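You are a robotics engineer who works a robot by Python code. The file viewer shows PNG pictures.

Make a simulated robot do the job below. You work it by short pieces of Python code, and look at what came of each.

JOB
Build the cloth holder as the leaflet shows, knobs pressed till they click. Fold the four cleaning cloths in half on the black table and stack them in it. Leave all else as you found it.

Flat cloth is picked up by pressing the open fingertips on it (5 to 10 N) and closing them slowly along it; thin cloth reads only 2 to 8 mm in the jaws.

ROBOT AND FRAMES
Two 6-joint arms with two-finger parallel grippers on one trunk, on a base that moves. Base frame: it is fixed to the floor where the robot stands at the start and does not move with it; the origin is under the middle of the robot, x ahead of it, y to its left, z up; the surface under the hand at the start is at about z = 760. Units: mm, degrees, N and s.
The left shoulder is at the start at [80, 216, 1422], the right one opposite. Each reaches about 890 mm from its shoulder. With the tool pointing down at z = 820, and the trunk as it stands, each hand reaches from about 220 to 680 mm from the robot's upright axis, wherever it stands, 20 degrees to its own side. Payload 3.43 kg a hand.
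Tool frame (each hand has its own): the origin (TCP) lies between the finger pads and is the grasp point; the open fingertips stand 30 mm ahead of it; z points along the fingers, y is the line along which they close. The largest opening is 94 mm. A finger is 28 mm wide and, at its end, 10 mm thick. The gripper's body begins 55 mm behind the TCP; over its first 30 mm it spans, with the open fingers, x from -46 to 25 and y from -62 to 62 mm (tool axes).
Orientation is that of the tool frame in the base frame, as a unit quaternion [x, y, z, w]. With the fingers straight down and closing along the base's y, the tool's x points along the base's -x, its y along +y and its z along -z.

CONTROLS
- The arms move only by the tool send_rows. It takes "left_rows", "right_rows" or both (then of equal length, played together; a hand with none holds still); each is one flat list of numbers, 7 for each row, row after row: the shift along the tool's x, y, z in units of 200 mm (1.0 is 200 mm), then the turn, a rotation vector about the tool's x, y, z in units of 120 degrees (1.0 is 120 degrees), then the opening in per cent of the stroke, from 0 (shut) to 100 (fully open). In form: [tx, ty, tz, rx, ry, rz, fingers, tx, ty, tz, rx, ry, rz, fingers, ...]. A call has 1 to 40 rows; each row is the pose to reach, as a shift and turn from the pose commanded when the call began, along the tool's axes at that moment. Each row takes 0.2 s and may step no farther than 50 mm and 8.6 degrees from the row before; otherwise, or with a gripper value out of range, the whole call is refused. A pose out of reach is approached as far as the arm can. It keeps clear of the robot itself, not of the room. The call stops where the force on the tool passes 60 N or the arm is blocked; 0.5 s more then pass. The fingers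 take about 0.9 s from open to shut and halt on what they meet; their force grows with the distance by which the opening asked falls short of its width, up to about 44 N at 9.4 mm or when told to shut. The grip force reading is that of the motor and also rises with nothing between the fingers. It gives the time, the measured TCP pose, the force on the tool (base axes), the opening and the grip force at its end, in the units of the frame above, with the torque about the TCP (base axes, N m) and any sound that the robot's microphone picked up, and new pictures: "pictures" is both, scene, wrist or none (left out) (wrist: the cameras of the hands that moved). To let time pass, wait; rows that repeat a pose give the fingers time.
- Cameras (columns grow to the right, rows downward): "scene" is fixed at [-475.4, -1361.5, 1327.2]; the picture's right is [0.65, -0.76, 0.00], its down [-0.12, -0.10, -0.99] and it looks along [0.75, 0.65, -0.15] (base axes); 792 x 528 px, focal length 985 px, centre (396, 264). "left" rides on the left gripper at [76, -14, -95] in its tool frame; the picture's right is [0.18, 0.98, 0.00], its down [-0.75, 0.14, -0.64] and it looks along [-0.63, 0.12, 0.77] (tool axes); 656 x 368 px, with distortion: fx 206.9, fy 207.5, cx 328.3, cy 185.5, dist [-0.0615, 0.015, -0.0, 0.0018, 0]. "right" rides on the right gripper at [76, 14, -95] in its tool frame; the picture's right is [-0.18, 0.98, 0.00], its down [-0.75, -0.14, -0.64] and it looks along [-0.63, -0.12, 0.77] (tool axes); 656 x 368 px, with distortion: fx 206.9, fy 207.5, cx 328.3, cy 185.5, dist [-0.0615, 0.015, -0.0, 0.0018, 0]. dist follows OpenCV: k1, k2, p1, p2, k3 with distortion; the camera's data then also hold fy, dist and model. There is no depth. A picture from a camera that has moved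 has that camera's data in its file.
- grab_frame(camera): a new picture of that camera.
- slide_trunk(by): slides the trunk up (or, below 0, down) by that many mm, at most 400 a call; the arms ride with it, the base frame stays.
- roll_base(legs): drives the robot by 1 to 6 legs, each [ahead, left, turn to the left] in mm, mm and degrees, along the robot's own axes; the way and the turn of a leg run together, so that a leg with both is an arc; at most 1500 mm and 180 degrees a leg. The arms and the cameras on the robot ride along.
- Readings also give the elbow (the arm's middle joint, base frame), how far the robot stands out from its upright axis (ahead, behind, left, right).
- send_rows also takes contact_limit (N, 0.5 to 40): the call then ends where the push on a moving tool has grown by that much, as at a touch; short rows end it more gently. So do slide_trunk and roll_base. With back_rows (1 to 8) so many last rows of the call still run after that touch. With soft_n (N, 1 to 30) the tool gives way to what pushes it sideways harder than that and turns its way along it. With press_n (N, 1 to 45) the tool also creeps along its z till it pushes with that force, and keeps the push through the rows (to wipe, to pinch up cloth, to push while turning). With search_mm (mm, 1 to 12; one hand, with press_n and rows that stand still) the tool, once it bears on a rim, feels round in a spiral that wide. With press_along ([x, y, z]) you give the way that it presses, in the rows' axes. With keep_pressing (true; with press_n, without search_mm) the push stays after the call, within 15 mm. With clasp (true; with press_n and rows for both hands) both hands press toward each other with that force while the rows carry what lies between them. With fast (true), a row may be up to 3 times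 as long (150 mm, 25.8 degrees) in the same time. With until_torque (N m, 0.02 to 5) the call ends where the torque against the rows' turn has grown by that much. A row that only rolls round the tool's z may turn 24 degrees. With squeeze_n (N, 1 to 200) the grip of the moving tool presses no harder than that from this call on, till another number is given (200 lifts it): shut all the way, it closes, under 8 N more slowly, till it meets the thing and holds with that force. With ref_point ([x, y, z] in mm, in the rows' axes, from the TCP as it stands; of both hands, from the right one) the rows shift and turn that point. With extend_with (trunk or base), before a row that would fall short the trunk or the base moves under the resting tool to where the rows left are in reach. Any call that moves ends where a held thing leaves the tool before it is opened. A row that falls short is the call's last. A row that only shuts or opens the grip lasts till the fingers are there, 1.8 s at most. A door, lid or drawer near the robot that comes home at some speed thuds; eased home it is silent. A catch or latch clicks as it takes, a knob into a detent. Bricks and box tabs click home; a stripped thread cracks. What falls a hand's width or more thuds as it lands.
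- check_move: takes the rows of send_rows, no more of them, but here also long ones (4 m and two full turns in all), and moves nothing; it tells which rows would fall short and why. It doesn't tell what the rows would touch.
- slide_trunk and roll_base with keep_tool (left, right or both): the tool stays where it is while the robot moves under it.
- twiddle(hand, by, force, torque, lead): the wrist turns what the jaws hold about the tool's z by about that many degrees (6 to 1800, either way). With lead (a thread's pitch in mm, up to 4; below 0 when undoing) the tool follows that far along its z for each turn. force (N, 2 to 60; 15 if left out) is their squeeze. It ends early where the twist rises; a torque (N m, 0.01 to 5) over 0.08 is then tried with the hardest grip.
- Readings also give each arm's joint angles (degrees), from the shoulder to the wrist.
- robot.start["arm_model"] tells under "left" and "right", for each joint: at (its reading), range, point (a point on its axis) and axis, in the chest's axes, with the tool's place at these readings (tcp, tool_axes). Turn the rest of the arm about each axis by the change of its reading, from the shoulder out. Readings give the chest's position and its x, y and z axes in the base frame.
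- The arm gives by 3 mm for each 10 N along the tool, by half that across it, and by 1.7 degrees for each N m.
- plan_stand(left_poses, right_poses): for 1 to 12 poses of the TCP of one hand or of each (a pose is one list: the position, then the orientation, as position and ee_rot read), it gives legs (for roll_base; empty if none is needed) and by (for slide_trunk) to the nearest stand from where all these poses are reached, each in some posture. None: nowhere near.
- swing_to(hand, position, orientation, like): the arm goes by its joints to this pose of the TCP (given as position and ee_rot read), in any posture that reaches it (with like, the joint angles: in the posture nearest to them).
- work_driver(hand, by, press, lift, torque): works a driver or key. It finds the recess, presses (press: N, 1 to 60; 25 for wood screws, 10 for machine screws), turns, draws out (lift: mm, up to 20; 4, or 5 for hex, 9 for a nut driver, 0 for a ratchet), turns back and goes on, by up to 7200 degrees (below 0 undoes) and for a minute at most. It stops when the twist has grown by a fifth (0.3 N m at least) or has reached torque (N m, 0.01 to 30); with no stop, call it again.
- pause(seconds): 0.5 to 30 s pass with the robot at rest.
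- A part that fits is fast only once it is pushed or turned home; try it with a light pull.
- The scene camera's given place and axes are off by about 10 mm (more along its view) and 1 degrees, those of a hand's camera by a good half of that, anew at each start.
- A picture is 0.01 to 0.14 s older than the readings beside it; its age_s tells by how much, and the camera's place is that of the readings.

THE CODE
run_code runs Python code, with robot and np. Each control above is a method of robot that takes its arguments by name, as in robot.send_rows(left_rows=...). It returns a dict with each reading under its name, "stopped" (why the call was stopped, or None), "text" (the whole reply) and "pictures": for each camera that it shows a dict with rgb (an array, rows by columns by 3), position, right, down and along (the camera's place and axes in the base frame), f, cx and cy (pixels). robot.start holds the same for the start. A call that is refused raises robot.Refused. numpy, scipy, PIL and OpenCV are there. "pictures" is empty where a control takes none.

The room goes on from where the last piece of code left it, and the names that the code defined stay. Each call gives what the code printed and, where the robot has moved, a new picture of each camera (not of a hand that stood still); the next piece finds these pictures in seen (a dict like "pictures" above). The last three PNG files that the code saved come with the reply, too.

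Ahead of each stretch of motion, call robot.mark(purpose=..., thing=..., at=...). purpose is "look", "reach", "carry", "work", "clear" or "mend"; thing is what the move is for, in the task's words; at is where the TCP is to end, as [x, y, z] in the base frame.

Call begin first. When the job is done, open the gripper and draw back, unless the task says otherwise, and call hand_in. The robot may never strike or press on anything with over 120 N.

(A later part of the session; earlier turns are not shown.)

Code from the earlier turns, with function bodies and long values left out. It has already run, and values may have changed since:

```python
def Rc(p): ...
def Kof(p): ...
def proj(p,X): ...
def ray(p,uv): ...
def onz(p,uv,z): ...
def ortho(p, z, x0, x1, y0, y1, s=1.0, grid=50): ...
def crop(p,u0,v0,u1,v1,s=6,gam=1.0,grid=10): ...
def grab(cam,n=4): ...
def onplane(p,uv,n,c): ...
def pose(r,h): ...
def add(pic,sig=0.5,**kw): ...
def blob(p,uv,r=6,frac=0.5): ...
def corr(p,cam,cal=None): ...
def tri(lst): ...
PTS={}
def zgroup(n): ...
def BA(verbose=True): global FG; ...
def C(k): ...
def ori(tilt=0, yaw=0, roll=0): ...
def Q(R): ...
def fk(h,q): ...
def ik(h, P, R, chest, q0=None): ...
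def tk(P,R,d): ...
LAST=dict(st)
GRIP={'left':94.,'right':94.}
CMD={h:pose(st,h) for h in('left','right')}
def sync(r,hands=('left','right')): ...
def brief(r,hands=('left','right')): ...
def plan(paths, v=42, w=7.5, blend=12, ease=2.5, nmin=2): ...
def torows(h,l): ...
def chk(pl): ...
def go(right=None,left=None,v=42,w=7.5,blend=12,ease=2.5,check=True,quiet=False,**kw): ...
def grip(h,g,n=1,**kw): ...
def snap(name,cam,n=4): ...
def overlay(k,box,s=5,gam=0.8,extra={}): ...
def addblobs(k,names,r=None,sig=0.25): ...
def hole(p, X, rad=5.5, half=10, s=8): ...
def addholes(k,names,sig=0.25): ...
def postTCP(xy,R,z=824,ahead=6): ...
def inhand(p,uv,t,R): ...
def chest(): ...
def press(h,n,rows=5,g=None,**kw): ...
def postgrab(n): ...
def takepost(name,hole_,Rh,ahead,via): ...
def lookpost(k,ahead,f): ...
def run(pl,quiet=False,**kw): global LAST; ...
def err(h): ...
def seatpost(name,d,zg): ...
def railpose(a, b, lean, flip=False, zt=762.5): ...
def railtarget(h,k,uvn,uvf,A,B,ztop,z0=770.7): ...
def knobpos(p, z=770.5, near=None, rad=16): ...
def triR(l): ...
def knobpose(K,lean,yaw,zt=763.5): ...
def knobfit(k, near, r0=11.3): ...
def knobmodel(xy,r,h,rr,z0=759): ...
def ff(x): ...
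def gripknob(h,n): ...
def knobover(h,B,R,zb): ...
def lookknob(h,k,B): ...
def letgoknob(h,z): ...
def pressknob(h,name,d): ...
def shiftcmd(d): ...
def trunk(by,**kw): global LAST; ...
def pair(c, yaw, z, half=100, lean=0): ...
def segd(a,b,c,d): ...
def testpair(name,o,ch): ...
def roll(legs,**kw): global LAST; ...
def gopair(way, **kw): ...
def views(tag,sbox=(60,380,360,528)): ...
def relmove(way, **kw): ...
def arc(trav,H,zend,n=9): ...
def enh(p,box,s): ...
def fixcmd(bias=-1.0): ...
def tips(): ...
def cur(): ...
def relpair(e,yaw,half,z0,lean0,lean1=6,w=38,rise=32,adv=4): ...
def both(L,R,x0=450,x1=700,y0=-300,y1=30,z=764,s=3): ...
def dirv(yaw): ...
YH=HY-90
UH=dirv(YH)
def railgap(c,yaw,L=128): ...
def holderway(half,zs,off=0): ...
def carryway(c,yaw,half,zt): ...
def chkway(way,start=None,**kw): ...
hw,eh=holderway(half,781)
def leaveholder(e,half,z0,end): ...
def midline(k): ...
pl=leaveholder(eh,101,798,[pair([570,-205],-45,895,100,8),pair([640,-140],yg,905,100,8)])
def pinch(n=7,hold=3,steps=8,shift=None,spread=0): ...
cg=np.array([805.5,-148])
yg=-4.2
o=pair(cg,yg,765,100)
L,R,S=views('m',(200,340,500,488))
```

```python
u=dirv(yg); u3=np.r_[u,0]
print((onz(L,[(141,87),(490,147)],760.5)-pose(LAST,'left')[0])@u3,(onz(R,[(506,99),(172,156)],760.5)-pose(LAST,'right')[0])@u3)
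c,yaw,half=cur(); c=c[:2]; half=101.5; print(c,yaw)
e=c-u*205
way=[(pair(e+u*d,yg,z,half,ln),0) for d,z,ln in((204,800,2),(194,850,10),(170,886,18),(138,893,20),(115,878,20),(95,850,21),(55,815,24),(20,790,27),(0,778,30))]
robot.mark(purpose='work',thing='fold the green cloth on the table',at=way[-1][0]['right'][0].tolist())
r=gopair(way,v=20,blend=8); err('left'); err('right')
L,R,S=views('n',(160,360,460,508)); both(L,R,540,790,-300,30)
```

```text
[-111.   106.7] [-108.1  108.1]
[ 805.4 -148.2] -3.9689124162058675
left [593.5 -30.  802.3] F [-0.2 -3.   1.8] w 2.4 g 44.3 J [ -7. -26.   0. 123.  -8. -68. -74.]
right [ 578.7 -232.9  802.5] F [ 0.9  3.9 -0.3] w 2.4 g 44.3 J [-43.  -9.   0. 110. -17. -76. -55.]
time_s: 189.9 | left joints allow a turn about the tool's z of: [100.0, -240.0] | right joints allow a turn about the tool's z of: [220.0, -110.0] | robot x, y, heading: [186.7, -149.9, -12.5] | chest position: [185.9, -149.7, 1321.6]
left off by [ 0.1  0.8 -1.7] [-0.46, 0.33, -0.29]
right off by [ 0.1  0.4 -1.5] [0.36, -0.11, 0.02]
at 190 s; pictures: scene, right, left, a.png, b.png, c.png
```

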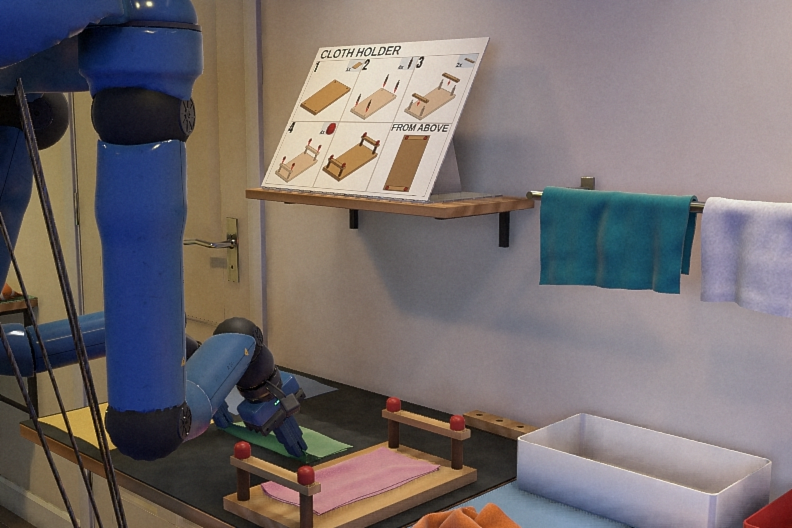

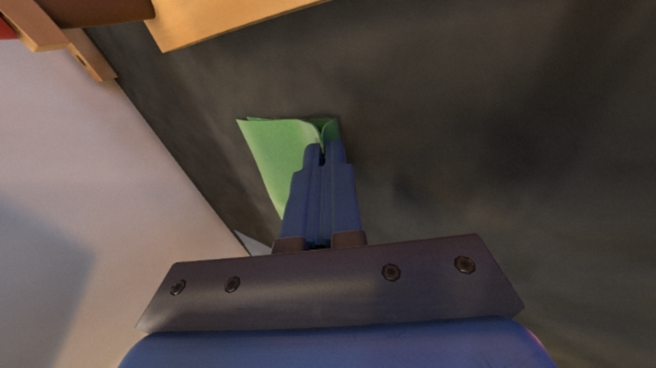

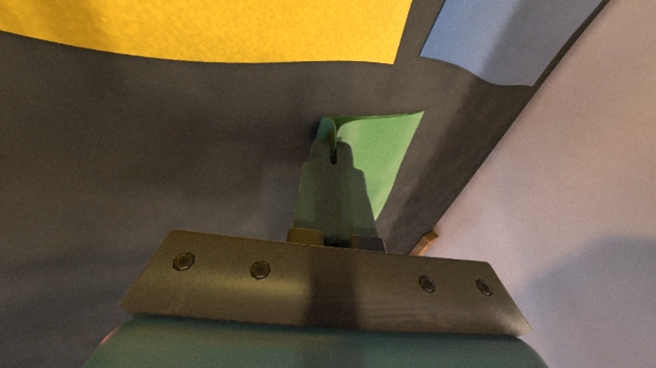

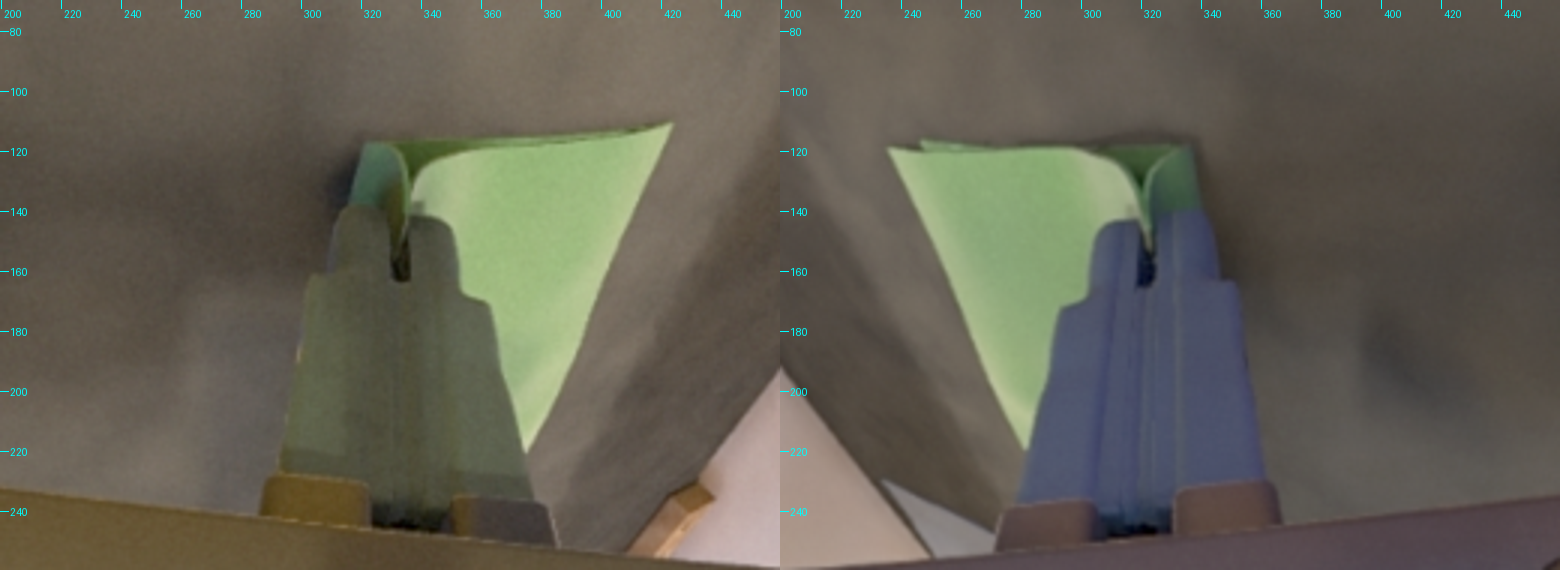

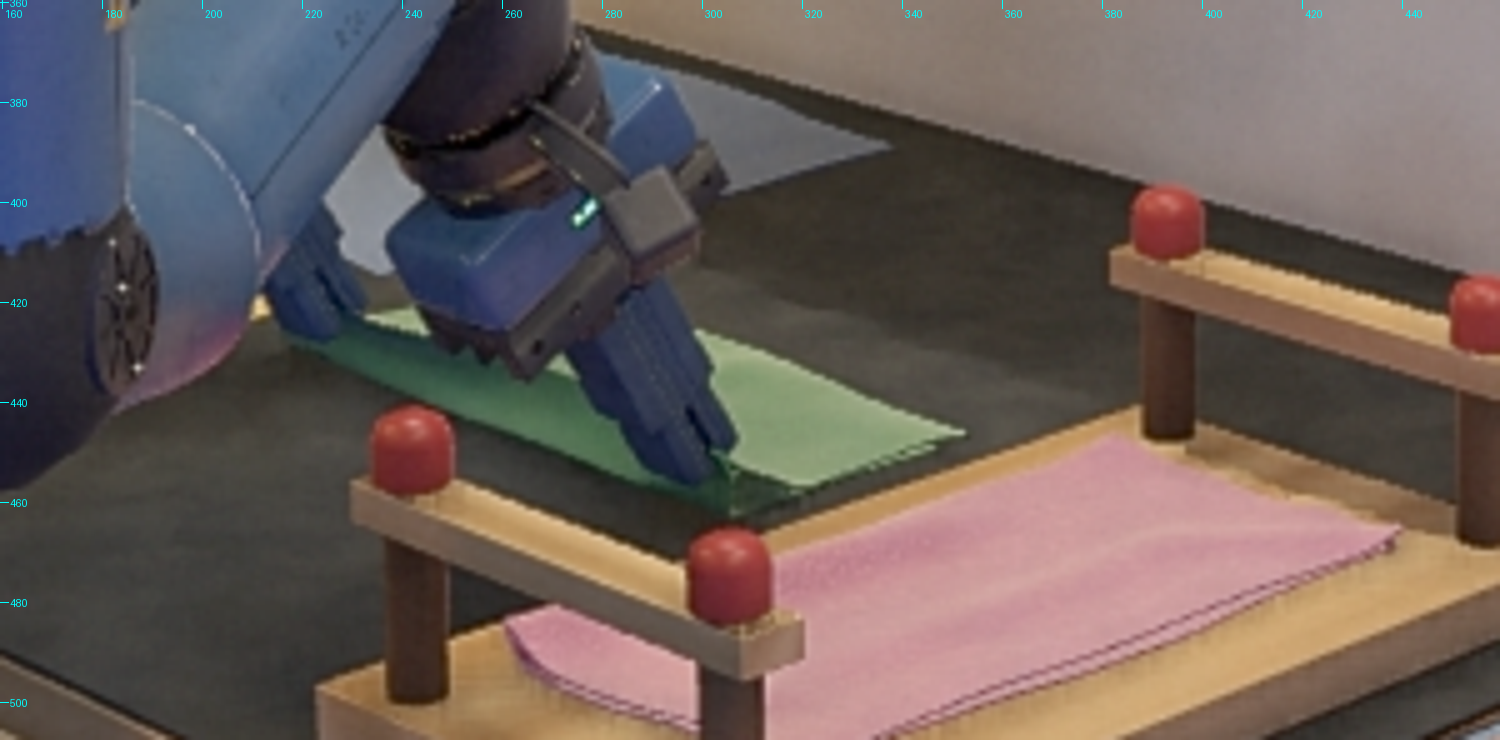

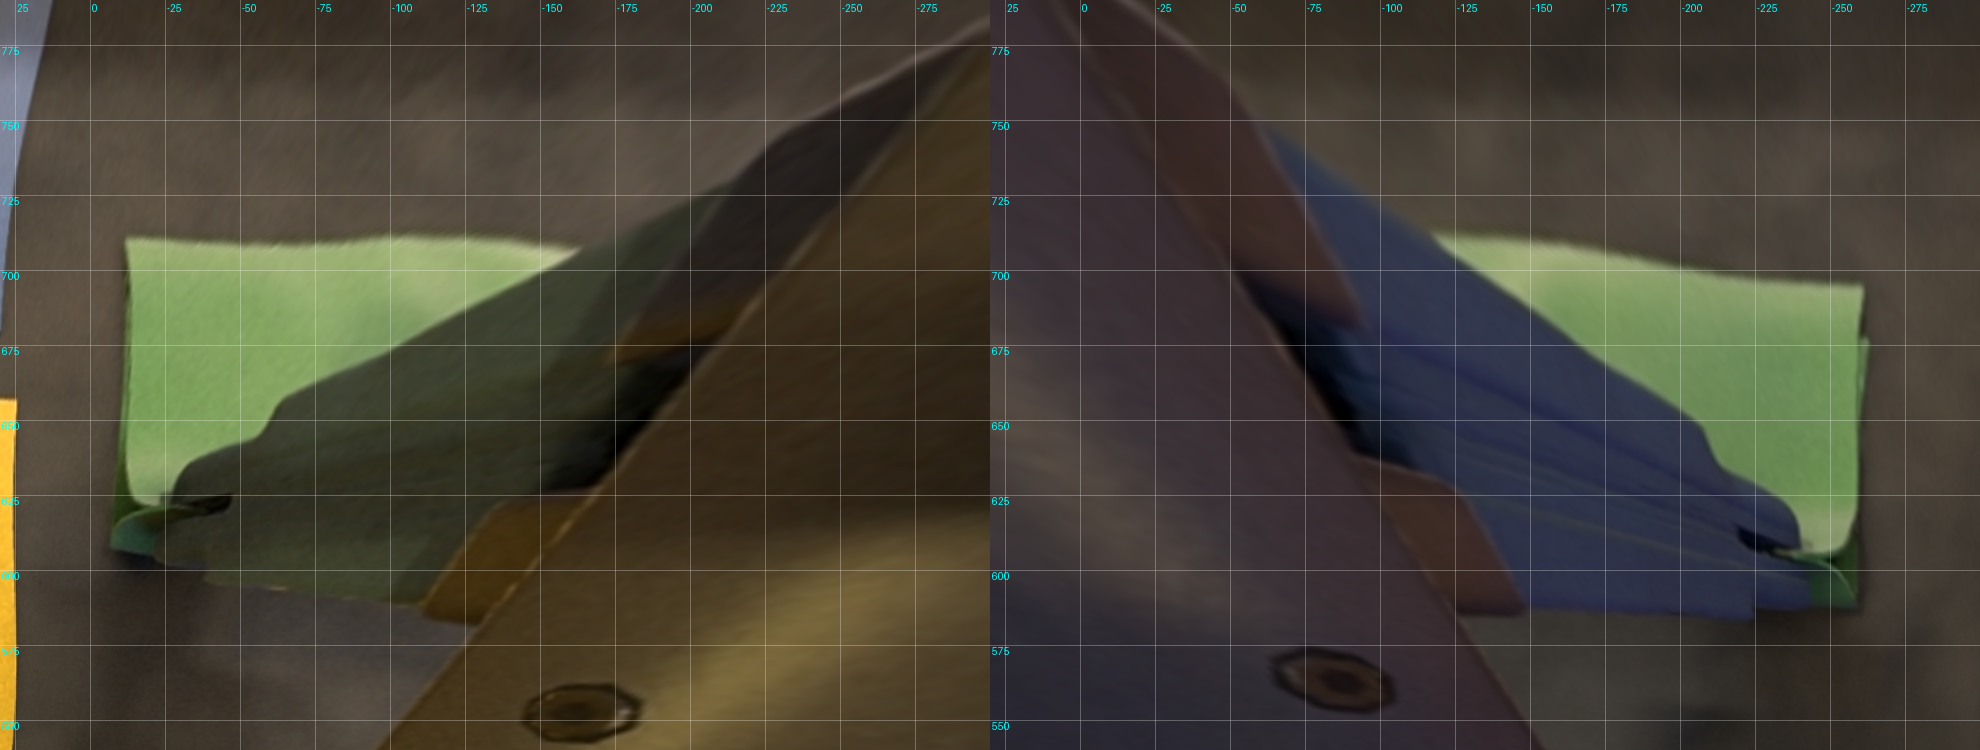

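```python
import inspect
L,R,S=views('g5')
both(L,R,500,760,-300,40,763,3)
print(e,yg,half)
```

```text
[ 601.  -133.1] -4.2 101.5
at 190 s; pictures: a.png, b.png
```

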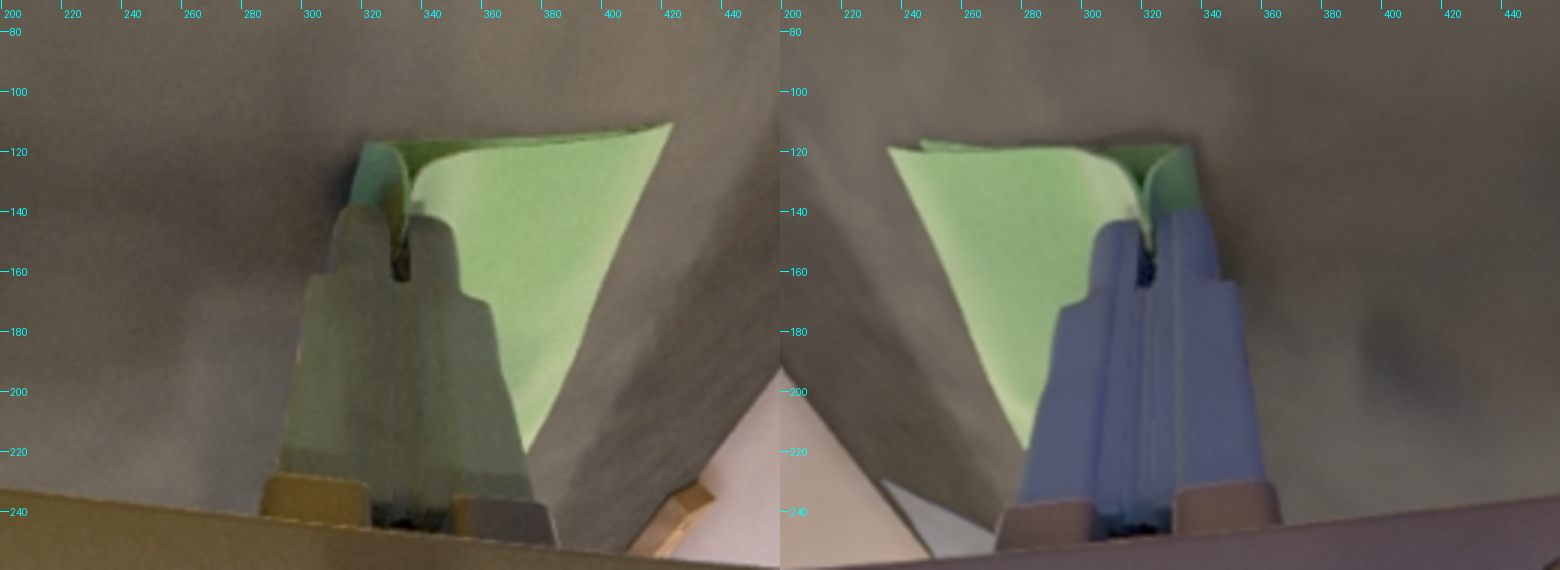

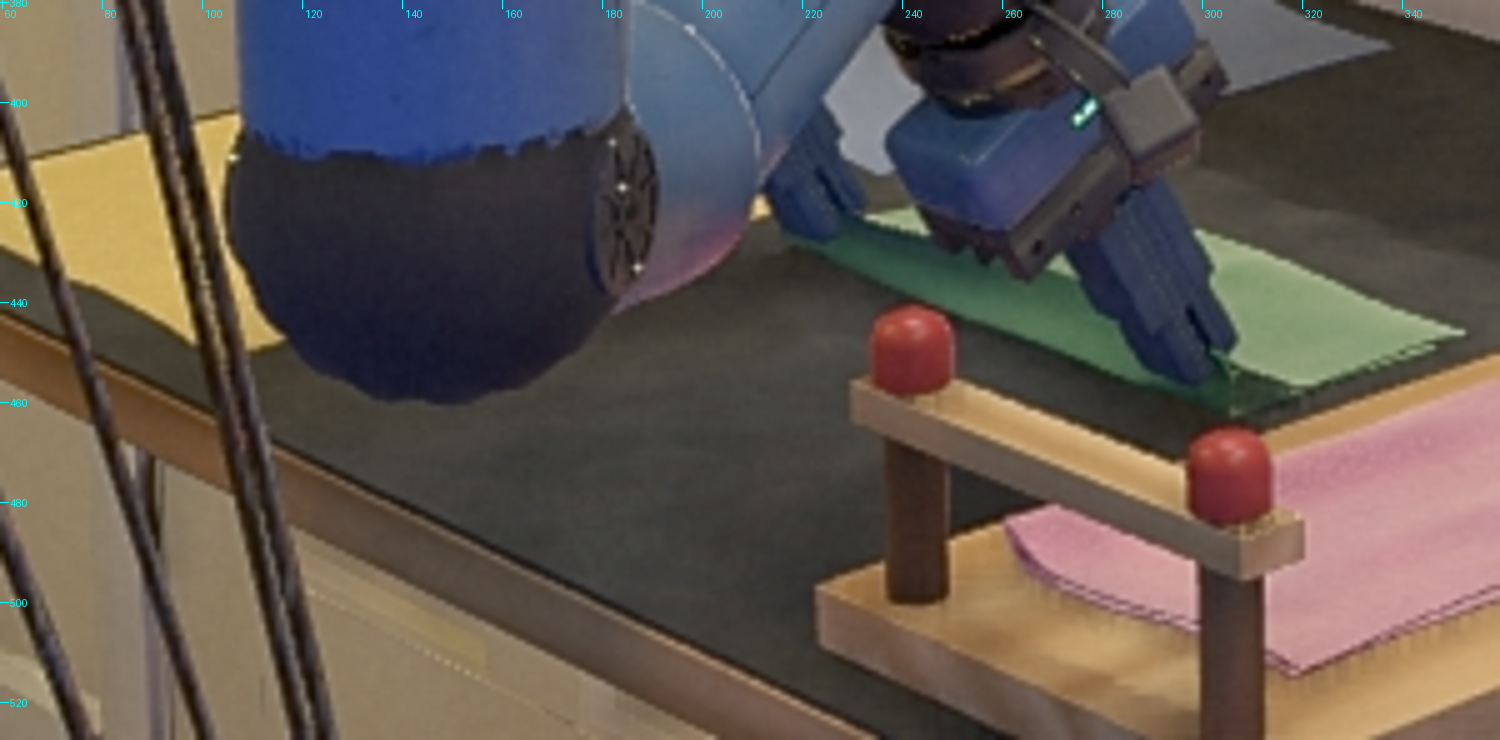

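```python
u=dirv(yg); e2=e-u*30
robot.mark(purpose='work',thing='green cleaning cloth',at=[float(x) for x in pair(e2,yg,777,half,30)['right'][0]])
gopair([(pair(e2,yg,777,half,30),0)],v=14,ease=1.5)
e=e2
L,R,S=views('g6')
both(L,R,500,760,-300,40,763,3)
```

```text
left [564.3 -28.1 801.3] F [-0.9 -2.9 -0.3] w 2.4 g 44.1 J [-10. -31.   0. 125.  -9. -66. -70.]
right [ 548.  -231.   801.8] F [ 1.8  4.5 -0.2] w 2.4 g 44.1 J [-46. -13.   0. 113. -18. -76. -51.]
time_s: 191.1 | left joints allow a turn about the tool's z of: [100.0, -240.0] | right joints allow a turn about the tool's z of: [220.0, -120.0] | robot x, y, heading: [186.6, -149.9, -12.5] | chest position: [185.8, -149.7, 1321.6]
at 191 s; pictures: scene, right, left, a.png, b.png
```

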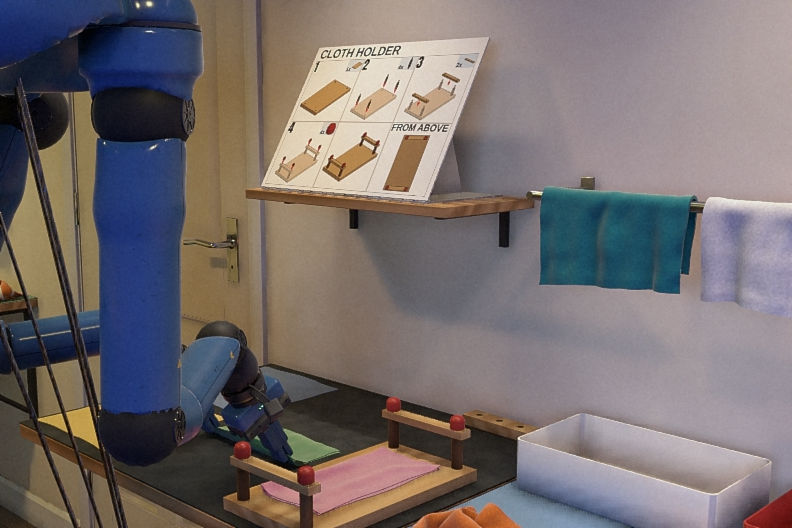

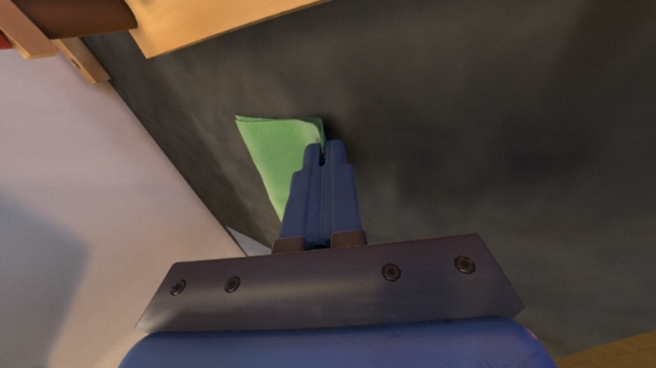

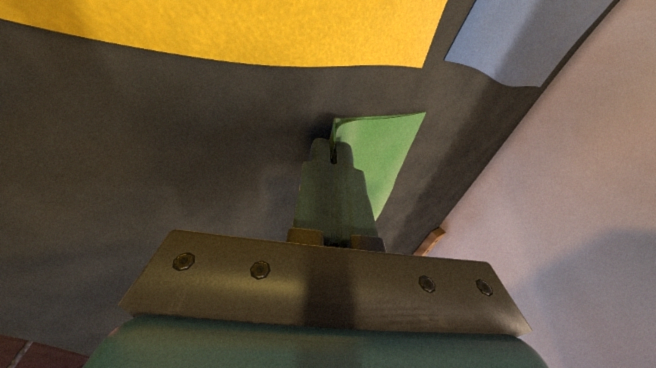

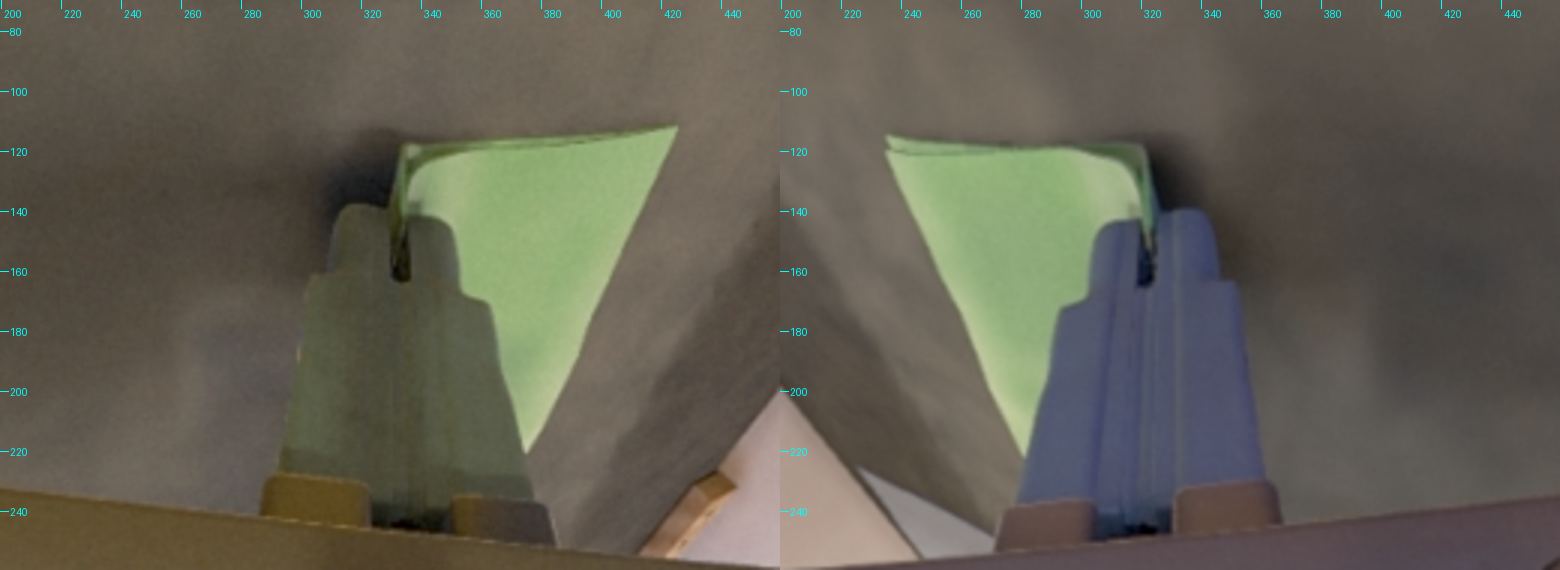

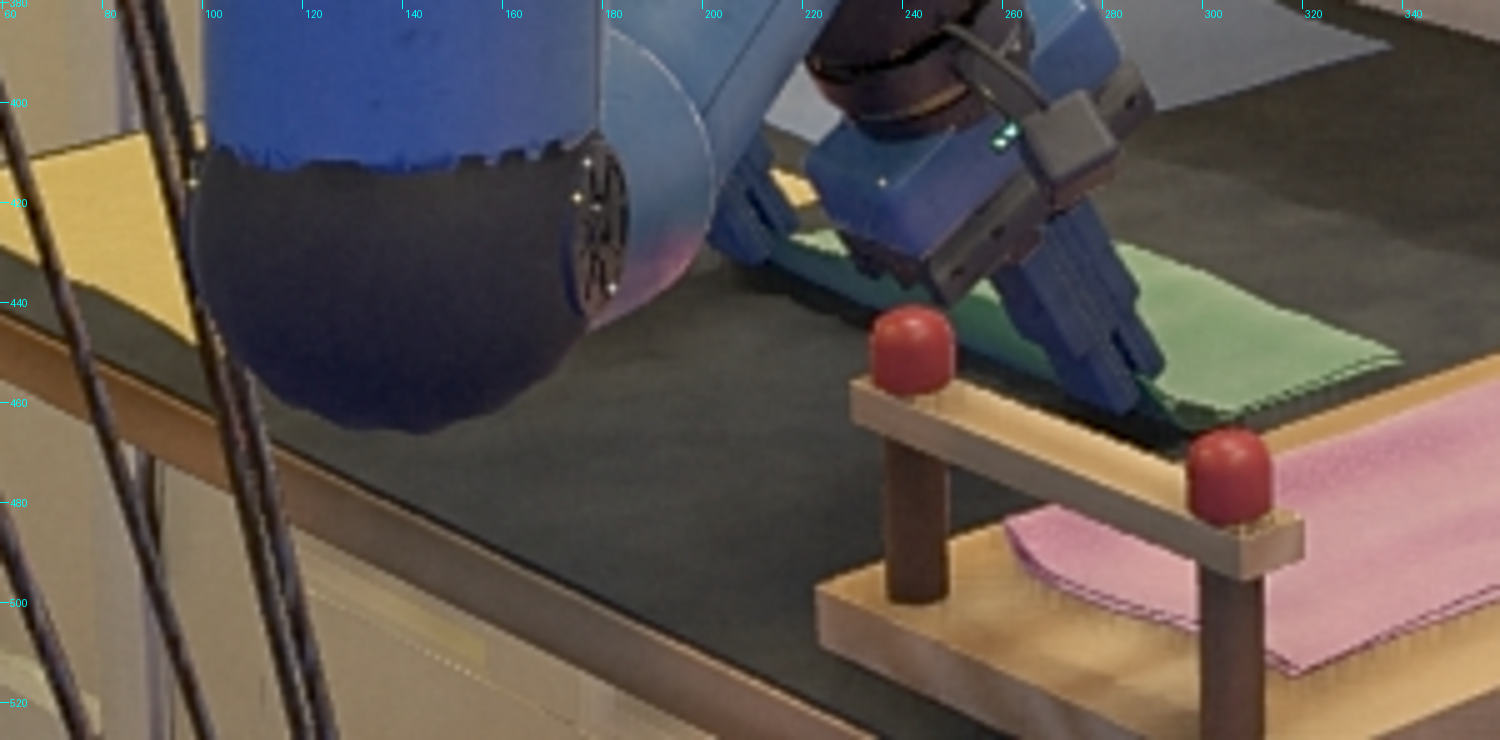

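```python
pl=relpair(e,yg,half,777,30)
print(chk(pl)[:200])
robot.mark(purpose='clear',thing='green cleaning cloth',at=[float(x) for x in pl['right'][-1][0]])
run(pl)
L,R,S=views('g7')
both(L,R,500,760,-300,40,763,3)
```

```text
every row is in reach
left [579.6 -27.7 834.1] F [-1.8  1.9 -0.9] w 37.4 g 0.0 J [  -3.  -14.    0.  125.   -1. -105.  -79.]
right [ 564.2 -234.   831.9] F [ 0.2  0.  -0.3] w 37.4 g 0.0 J [ -36.    1.    0.  109.   -3. -105.  -62.]
time_s: 195.1 | left joints allow a turn about the tool's z of: [90.0, -250.0] | right joints allow a turn about the tool's z of: [230.0, -110.0] | robot x, y, heading: [186.7, -149.9, -12.5] | chest position: [185.7, -149.7, 1321.6]
at 195 s; pictures: scene, right, left, a.png, b.png
```

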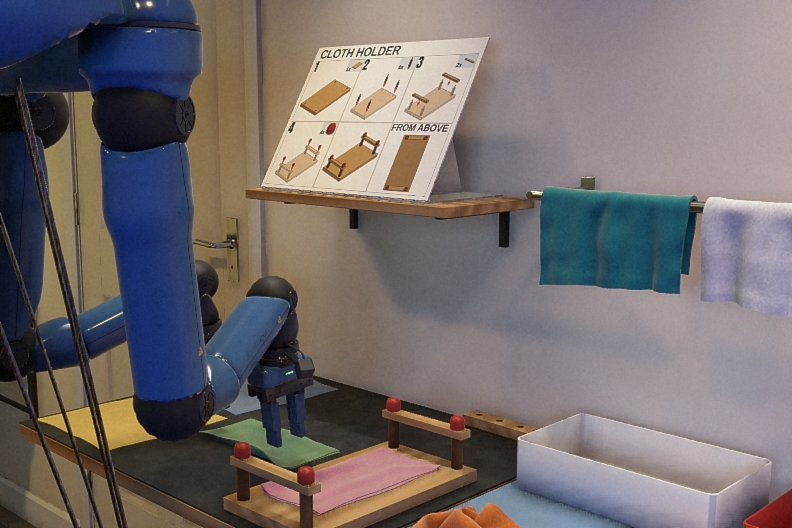

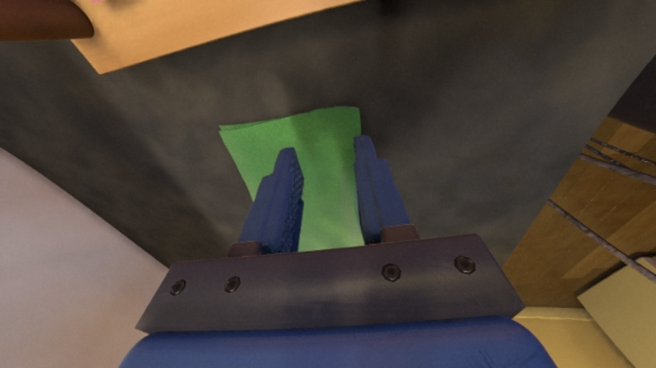

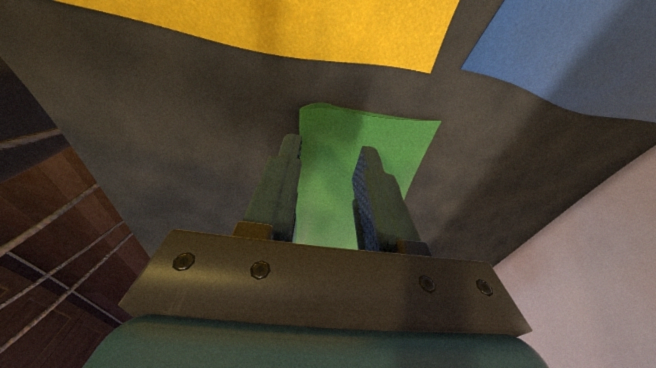

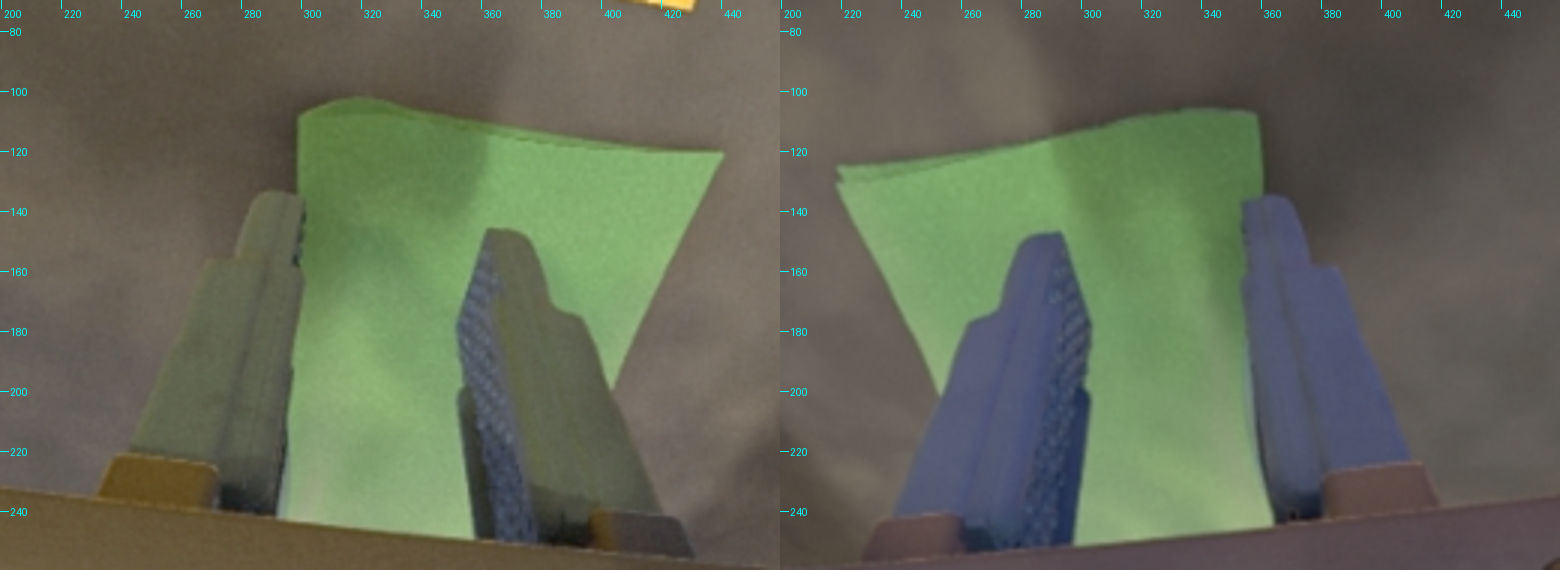

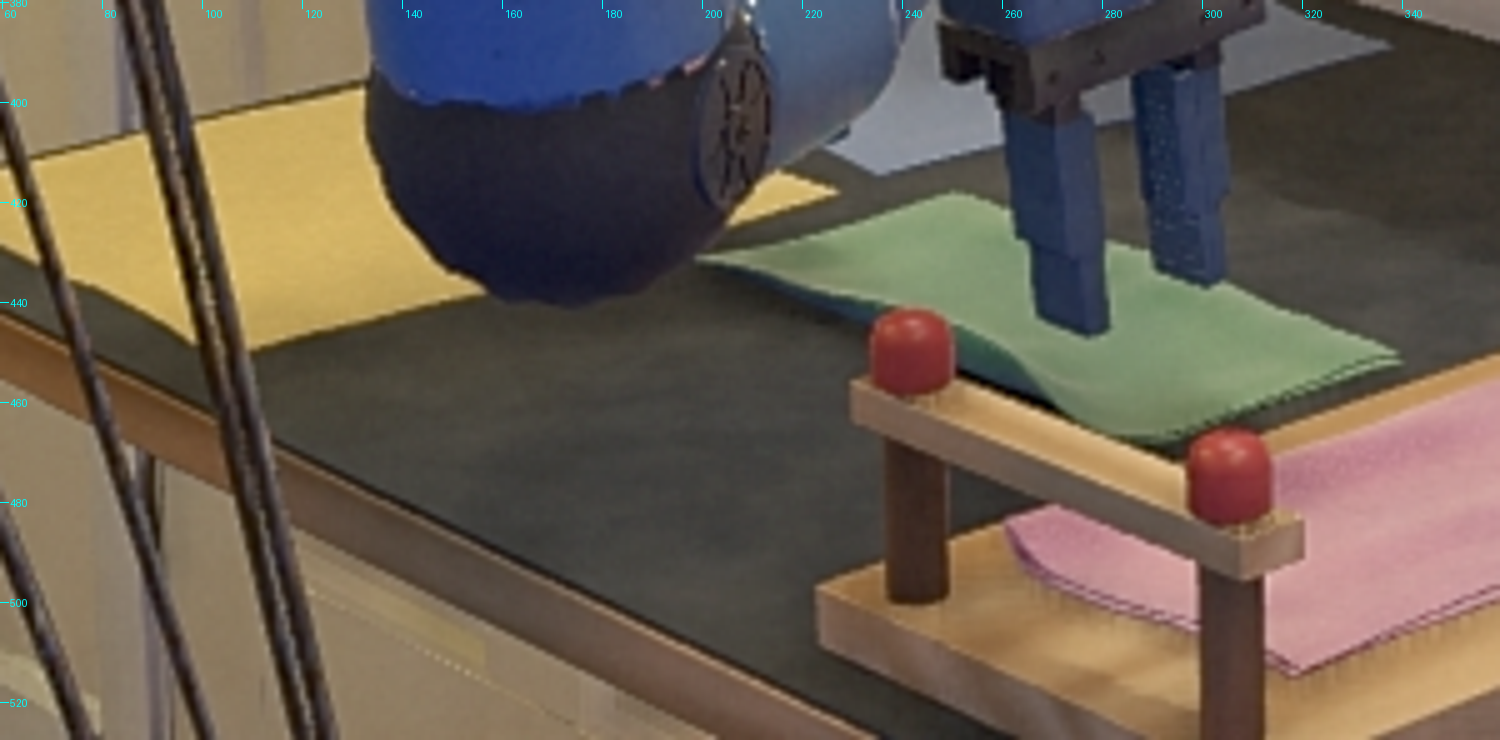

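View c.png

```text
The path c.png is not an absolute path, it should start with `/`. Maybe you meant /c.png?
```

```python
import os; print(os.getcwd())
both(L,R,500,760,-300,40,763,3)
for nm,c,p in (('Lfold',L,(299,108)),('Lfree',L,(441,121)),('Rfold',R,(359,107)),('Rfree',R,(219,128)),('Lmid',L,(292,240)),('Rmid',R,(364,242))):
    print(nm,onz(c,p,763))
print(tips())
```

```text
/workdir/runs/start0
Lfold [[563.7  -9.5 763. ]]
Lfree [[685.4 -11.6 763. ]]
Rfold [[ 542.8 -252.   763. ]]
Rfree [[ 663.9 -260.9  763. ]]
Lmid [[ 557.9 -177.4  763. ]]
Rmid [[563.7 -80.8 763. ]]
{'left': array([582.5, -30. , 806. ]), 'right': array([ 567.6, -232.5,  806. ])}
at 195 s; pictures: none, as the robot has not moved
```

View /workdir/runs/start0/c.png

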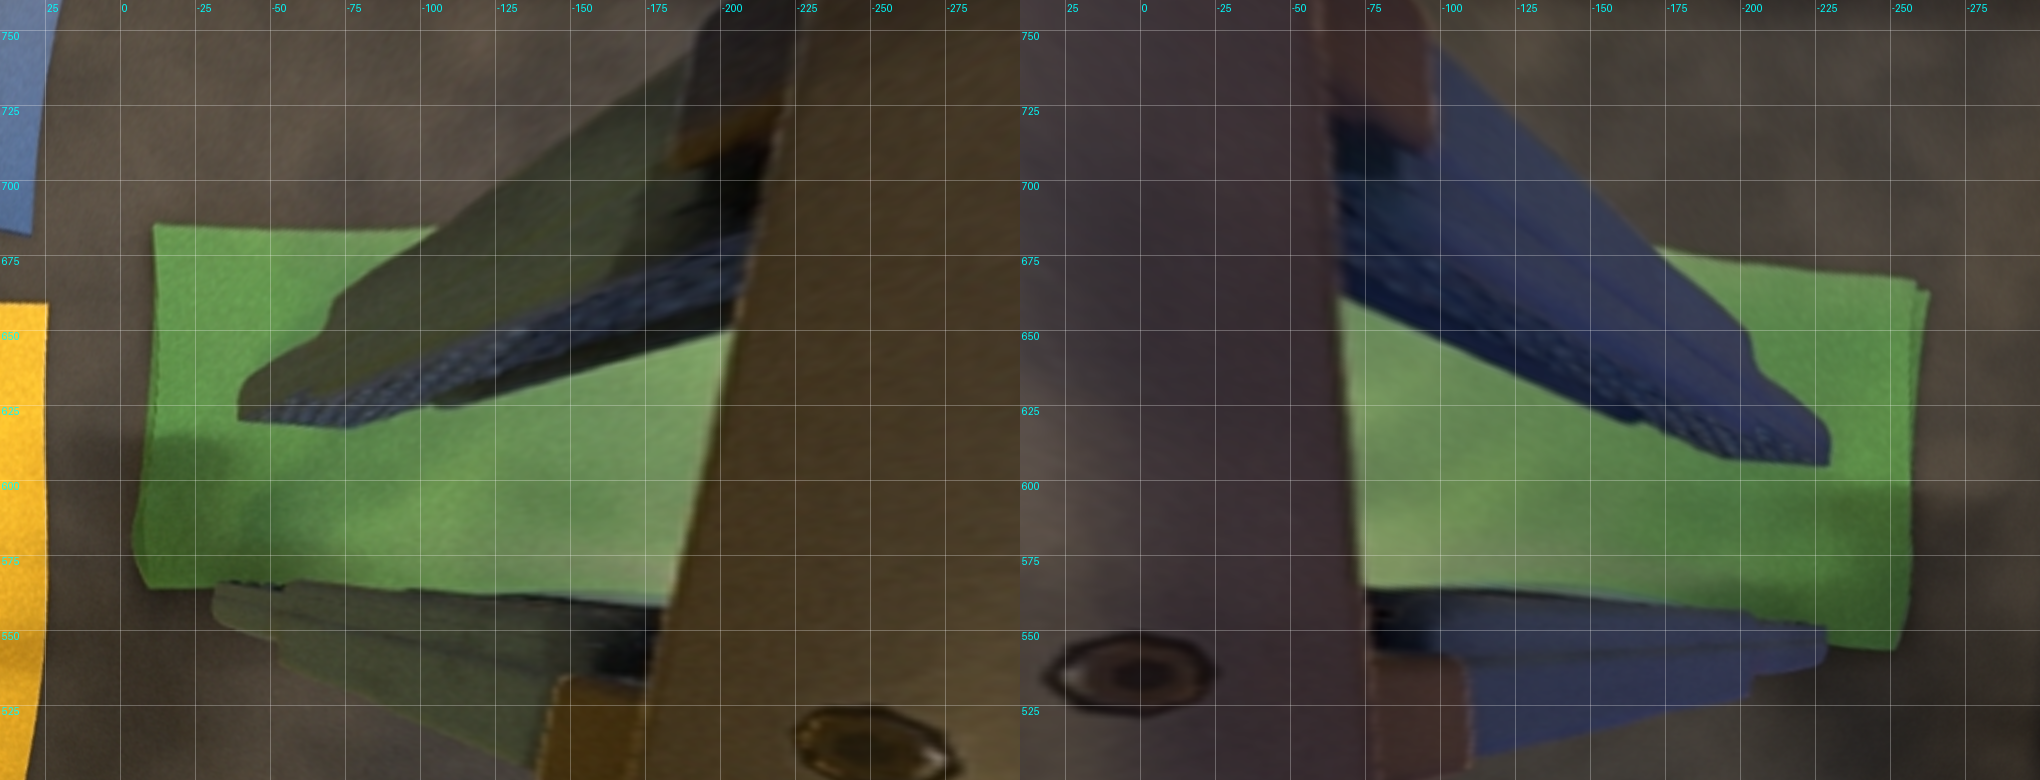

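```python
cf=np.array([554.,-131.3]); yaw=-4.8; u=dirv(yaw); u3=np.r_[u,0]
fixcmd()
robot.mark(purpose='reach',thing='folded green cleaning cloth',at=[float(x) for x in pair(cf+u*9,yaw,768,100,6)['right'][0]])
gopair([(pair(cf+u*9,yaw,785,100,6),38),(pair(cf+u*9,yaw,768,100,6),38)],v=20)
robot.mark(purpose='work',thing='folded green cleaning cloth',at=[float(x) for x in pair(cf+u*23,yaw,761,100,6)['right'][0]])
r=pinch(7,shift=u3*14)
print(tips(), cur())
L,R,S=views('g8')
```

```text
left [568.7 -32.  796.7] F [-0.5  1.7  1.1] w 37.4 g 0.1 J [ -5. -17.   0. 120.  -2. -98. -78.]
right [ 550.4 -231.2  798.5] F [-0.1 -1.4  0.4] w 37.4 g 0.2 J [ -38.   -1.    0.  106.   -3. -100.  -60.]
time_s: 197.2 | left joints allow a turn about the tool's z of: [90.0, -250.0] | right joints allow a turn about the tool's z of: [230.0, -110.0] | robot x, y, heading: [186.6, -149.9, -12.5] | chest position: [185.7, -149.7, 1321.6]
left [580.6 -32.9 791.5] F [-8.2  1.9  6.1] w 2.4 g 43.9 J [ -4. -14.   0. 117.  -1. -97. -78.]
right [ 563.7 -231.3  792.4] F [-3.6  2.1  6.5] w 2.4 g 44.1 J [-37.   1.   0. 102.  -3. -98. -62.]
time_s: 199.9 | left joints allow a turn about the tool's z of: [90.0, -250.0] | right joints allow a turn about the tool's z of: [230.0, -110.0] | robot x, y, heading: [186.5, -149.9, -12.5] | chest position: [183.4, -149.4, 1321.6]
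{'left': array([583.9, -33.2, 759.9]), 'right': array([ 567. , -231.6,  760.8])} (array([ 575.5, -132.4,  760.4]), np.float64(-4.868784597206968), np.float64(99.55924115821695))
at 200 s; pictures: scene, right, left, a.png, b.png
```

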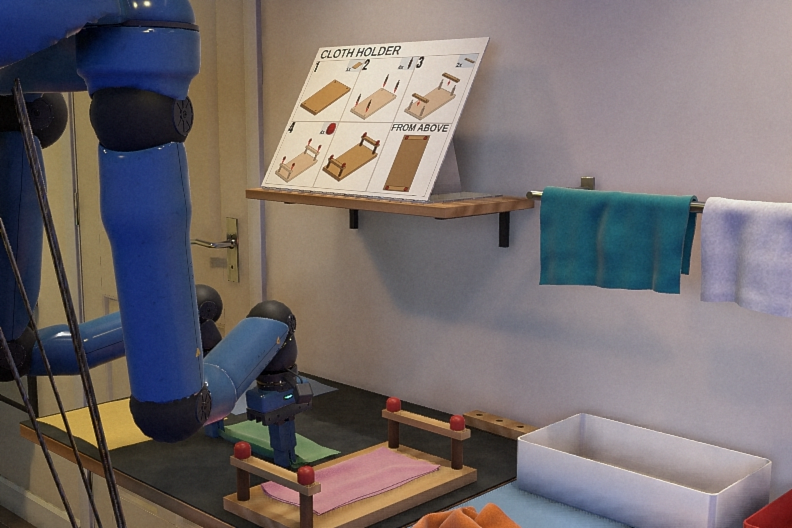

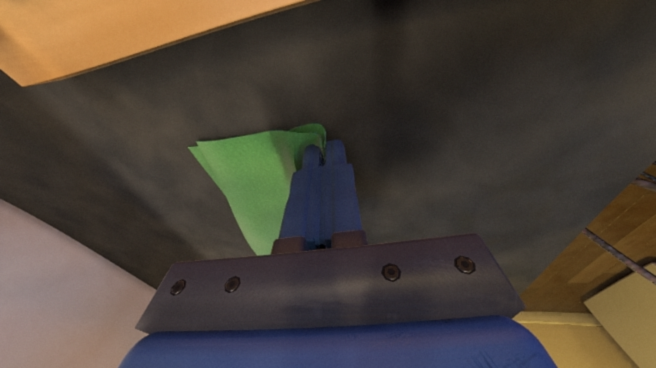

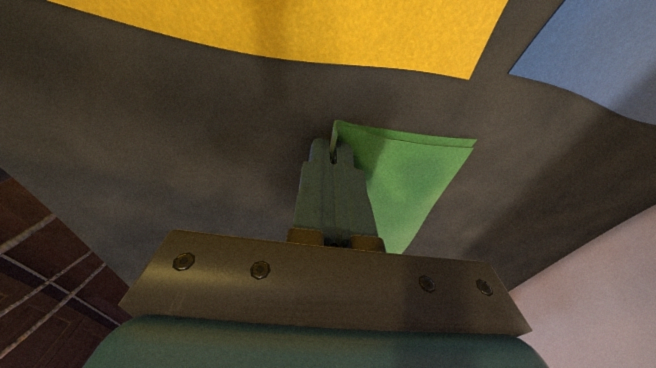

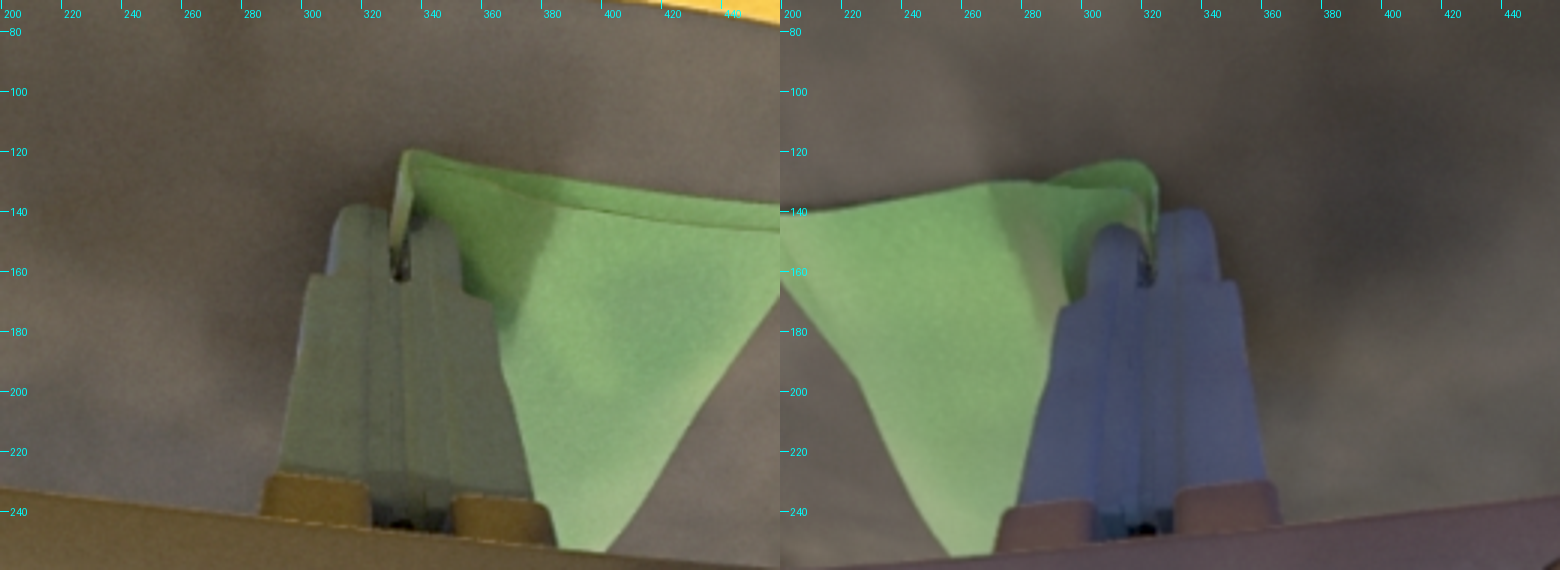

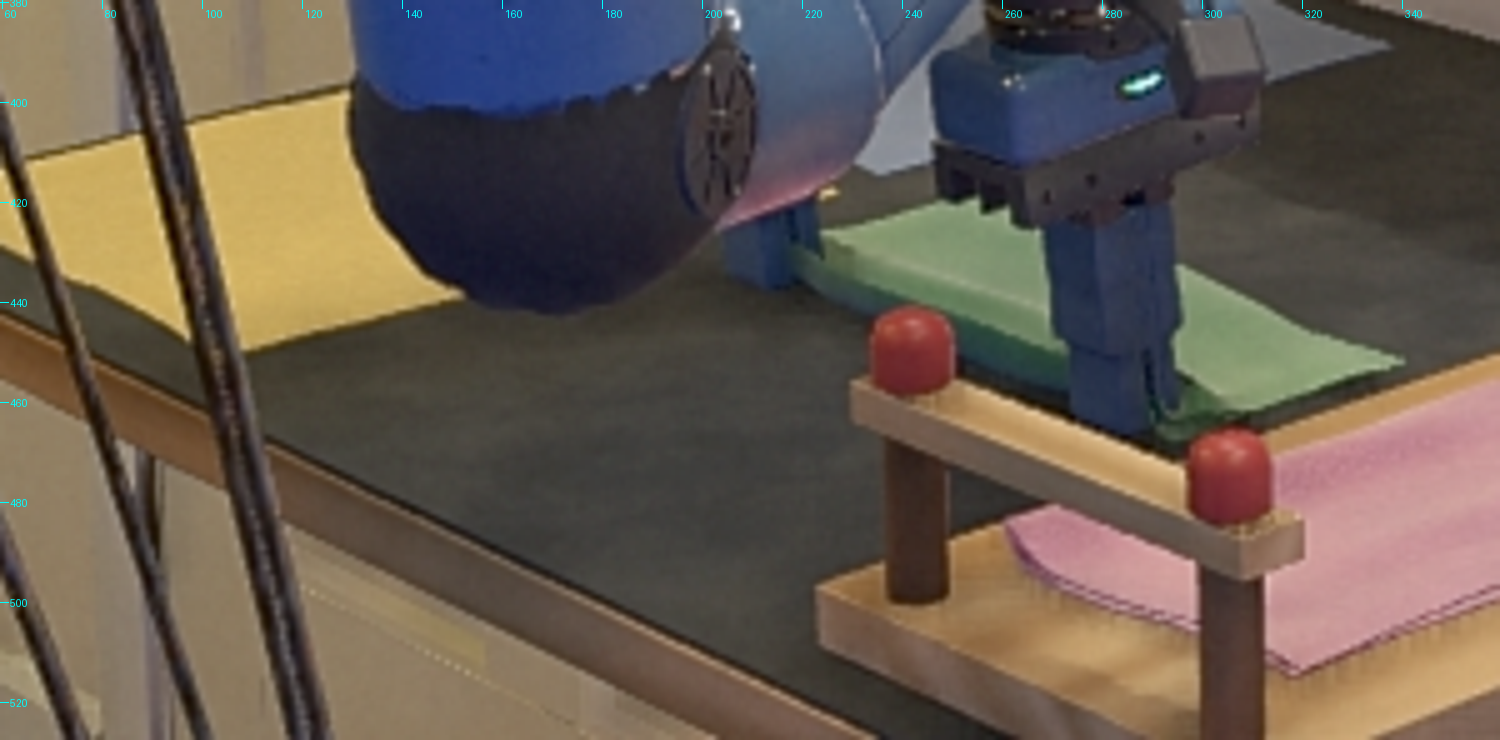

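```python
for h in CMD: CMD[h]=(CMD[h][0]+u3*2.5+[0,0,0.7],CMD[h][1])
robot.mark(purpose='carry',thing='folded green cleaning cloth',at=[float(x) for x in CMD['right'][0]+[0,0,100]])
r=trunk(100)
print(cur())
L,R,S=views('g9',(60,330,360,478))
```

```text
left [583.5 -33.2 889.2] F [-1.2 -0.2 -0.8] w 2.4 g 43.8 J [ -4. -14.   0. 117.  -1. -97. -78.]
right [ 566.1 -232.2  888.4] F [-0.9 -0.1 -0.9] w 2.4 g 43.8 J [-37.   1.   0. 102.  -3. -98. -62.]
time_s: 201.7 | robot x, y, heading: [186.6, -149.9, -12.5] | chest position: [186.0, -149.7, 1421.8]
left off by [ 0.2 -0.1 -1.5] [0.01, 0.24, 0.1]
right off by [-0.3 -0.7 -3.2] [-0.07, 0.16, 0.09]
(array([ 577.9, -132.6,  861.3]), np.float64(-4.868784597206968), np.float64(99.55924115821695))
at 202 s; pictures: scene, right, left, a.png, b.png
```

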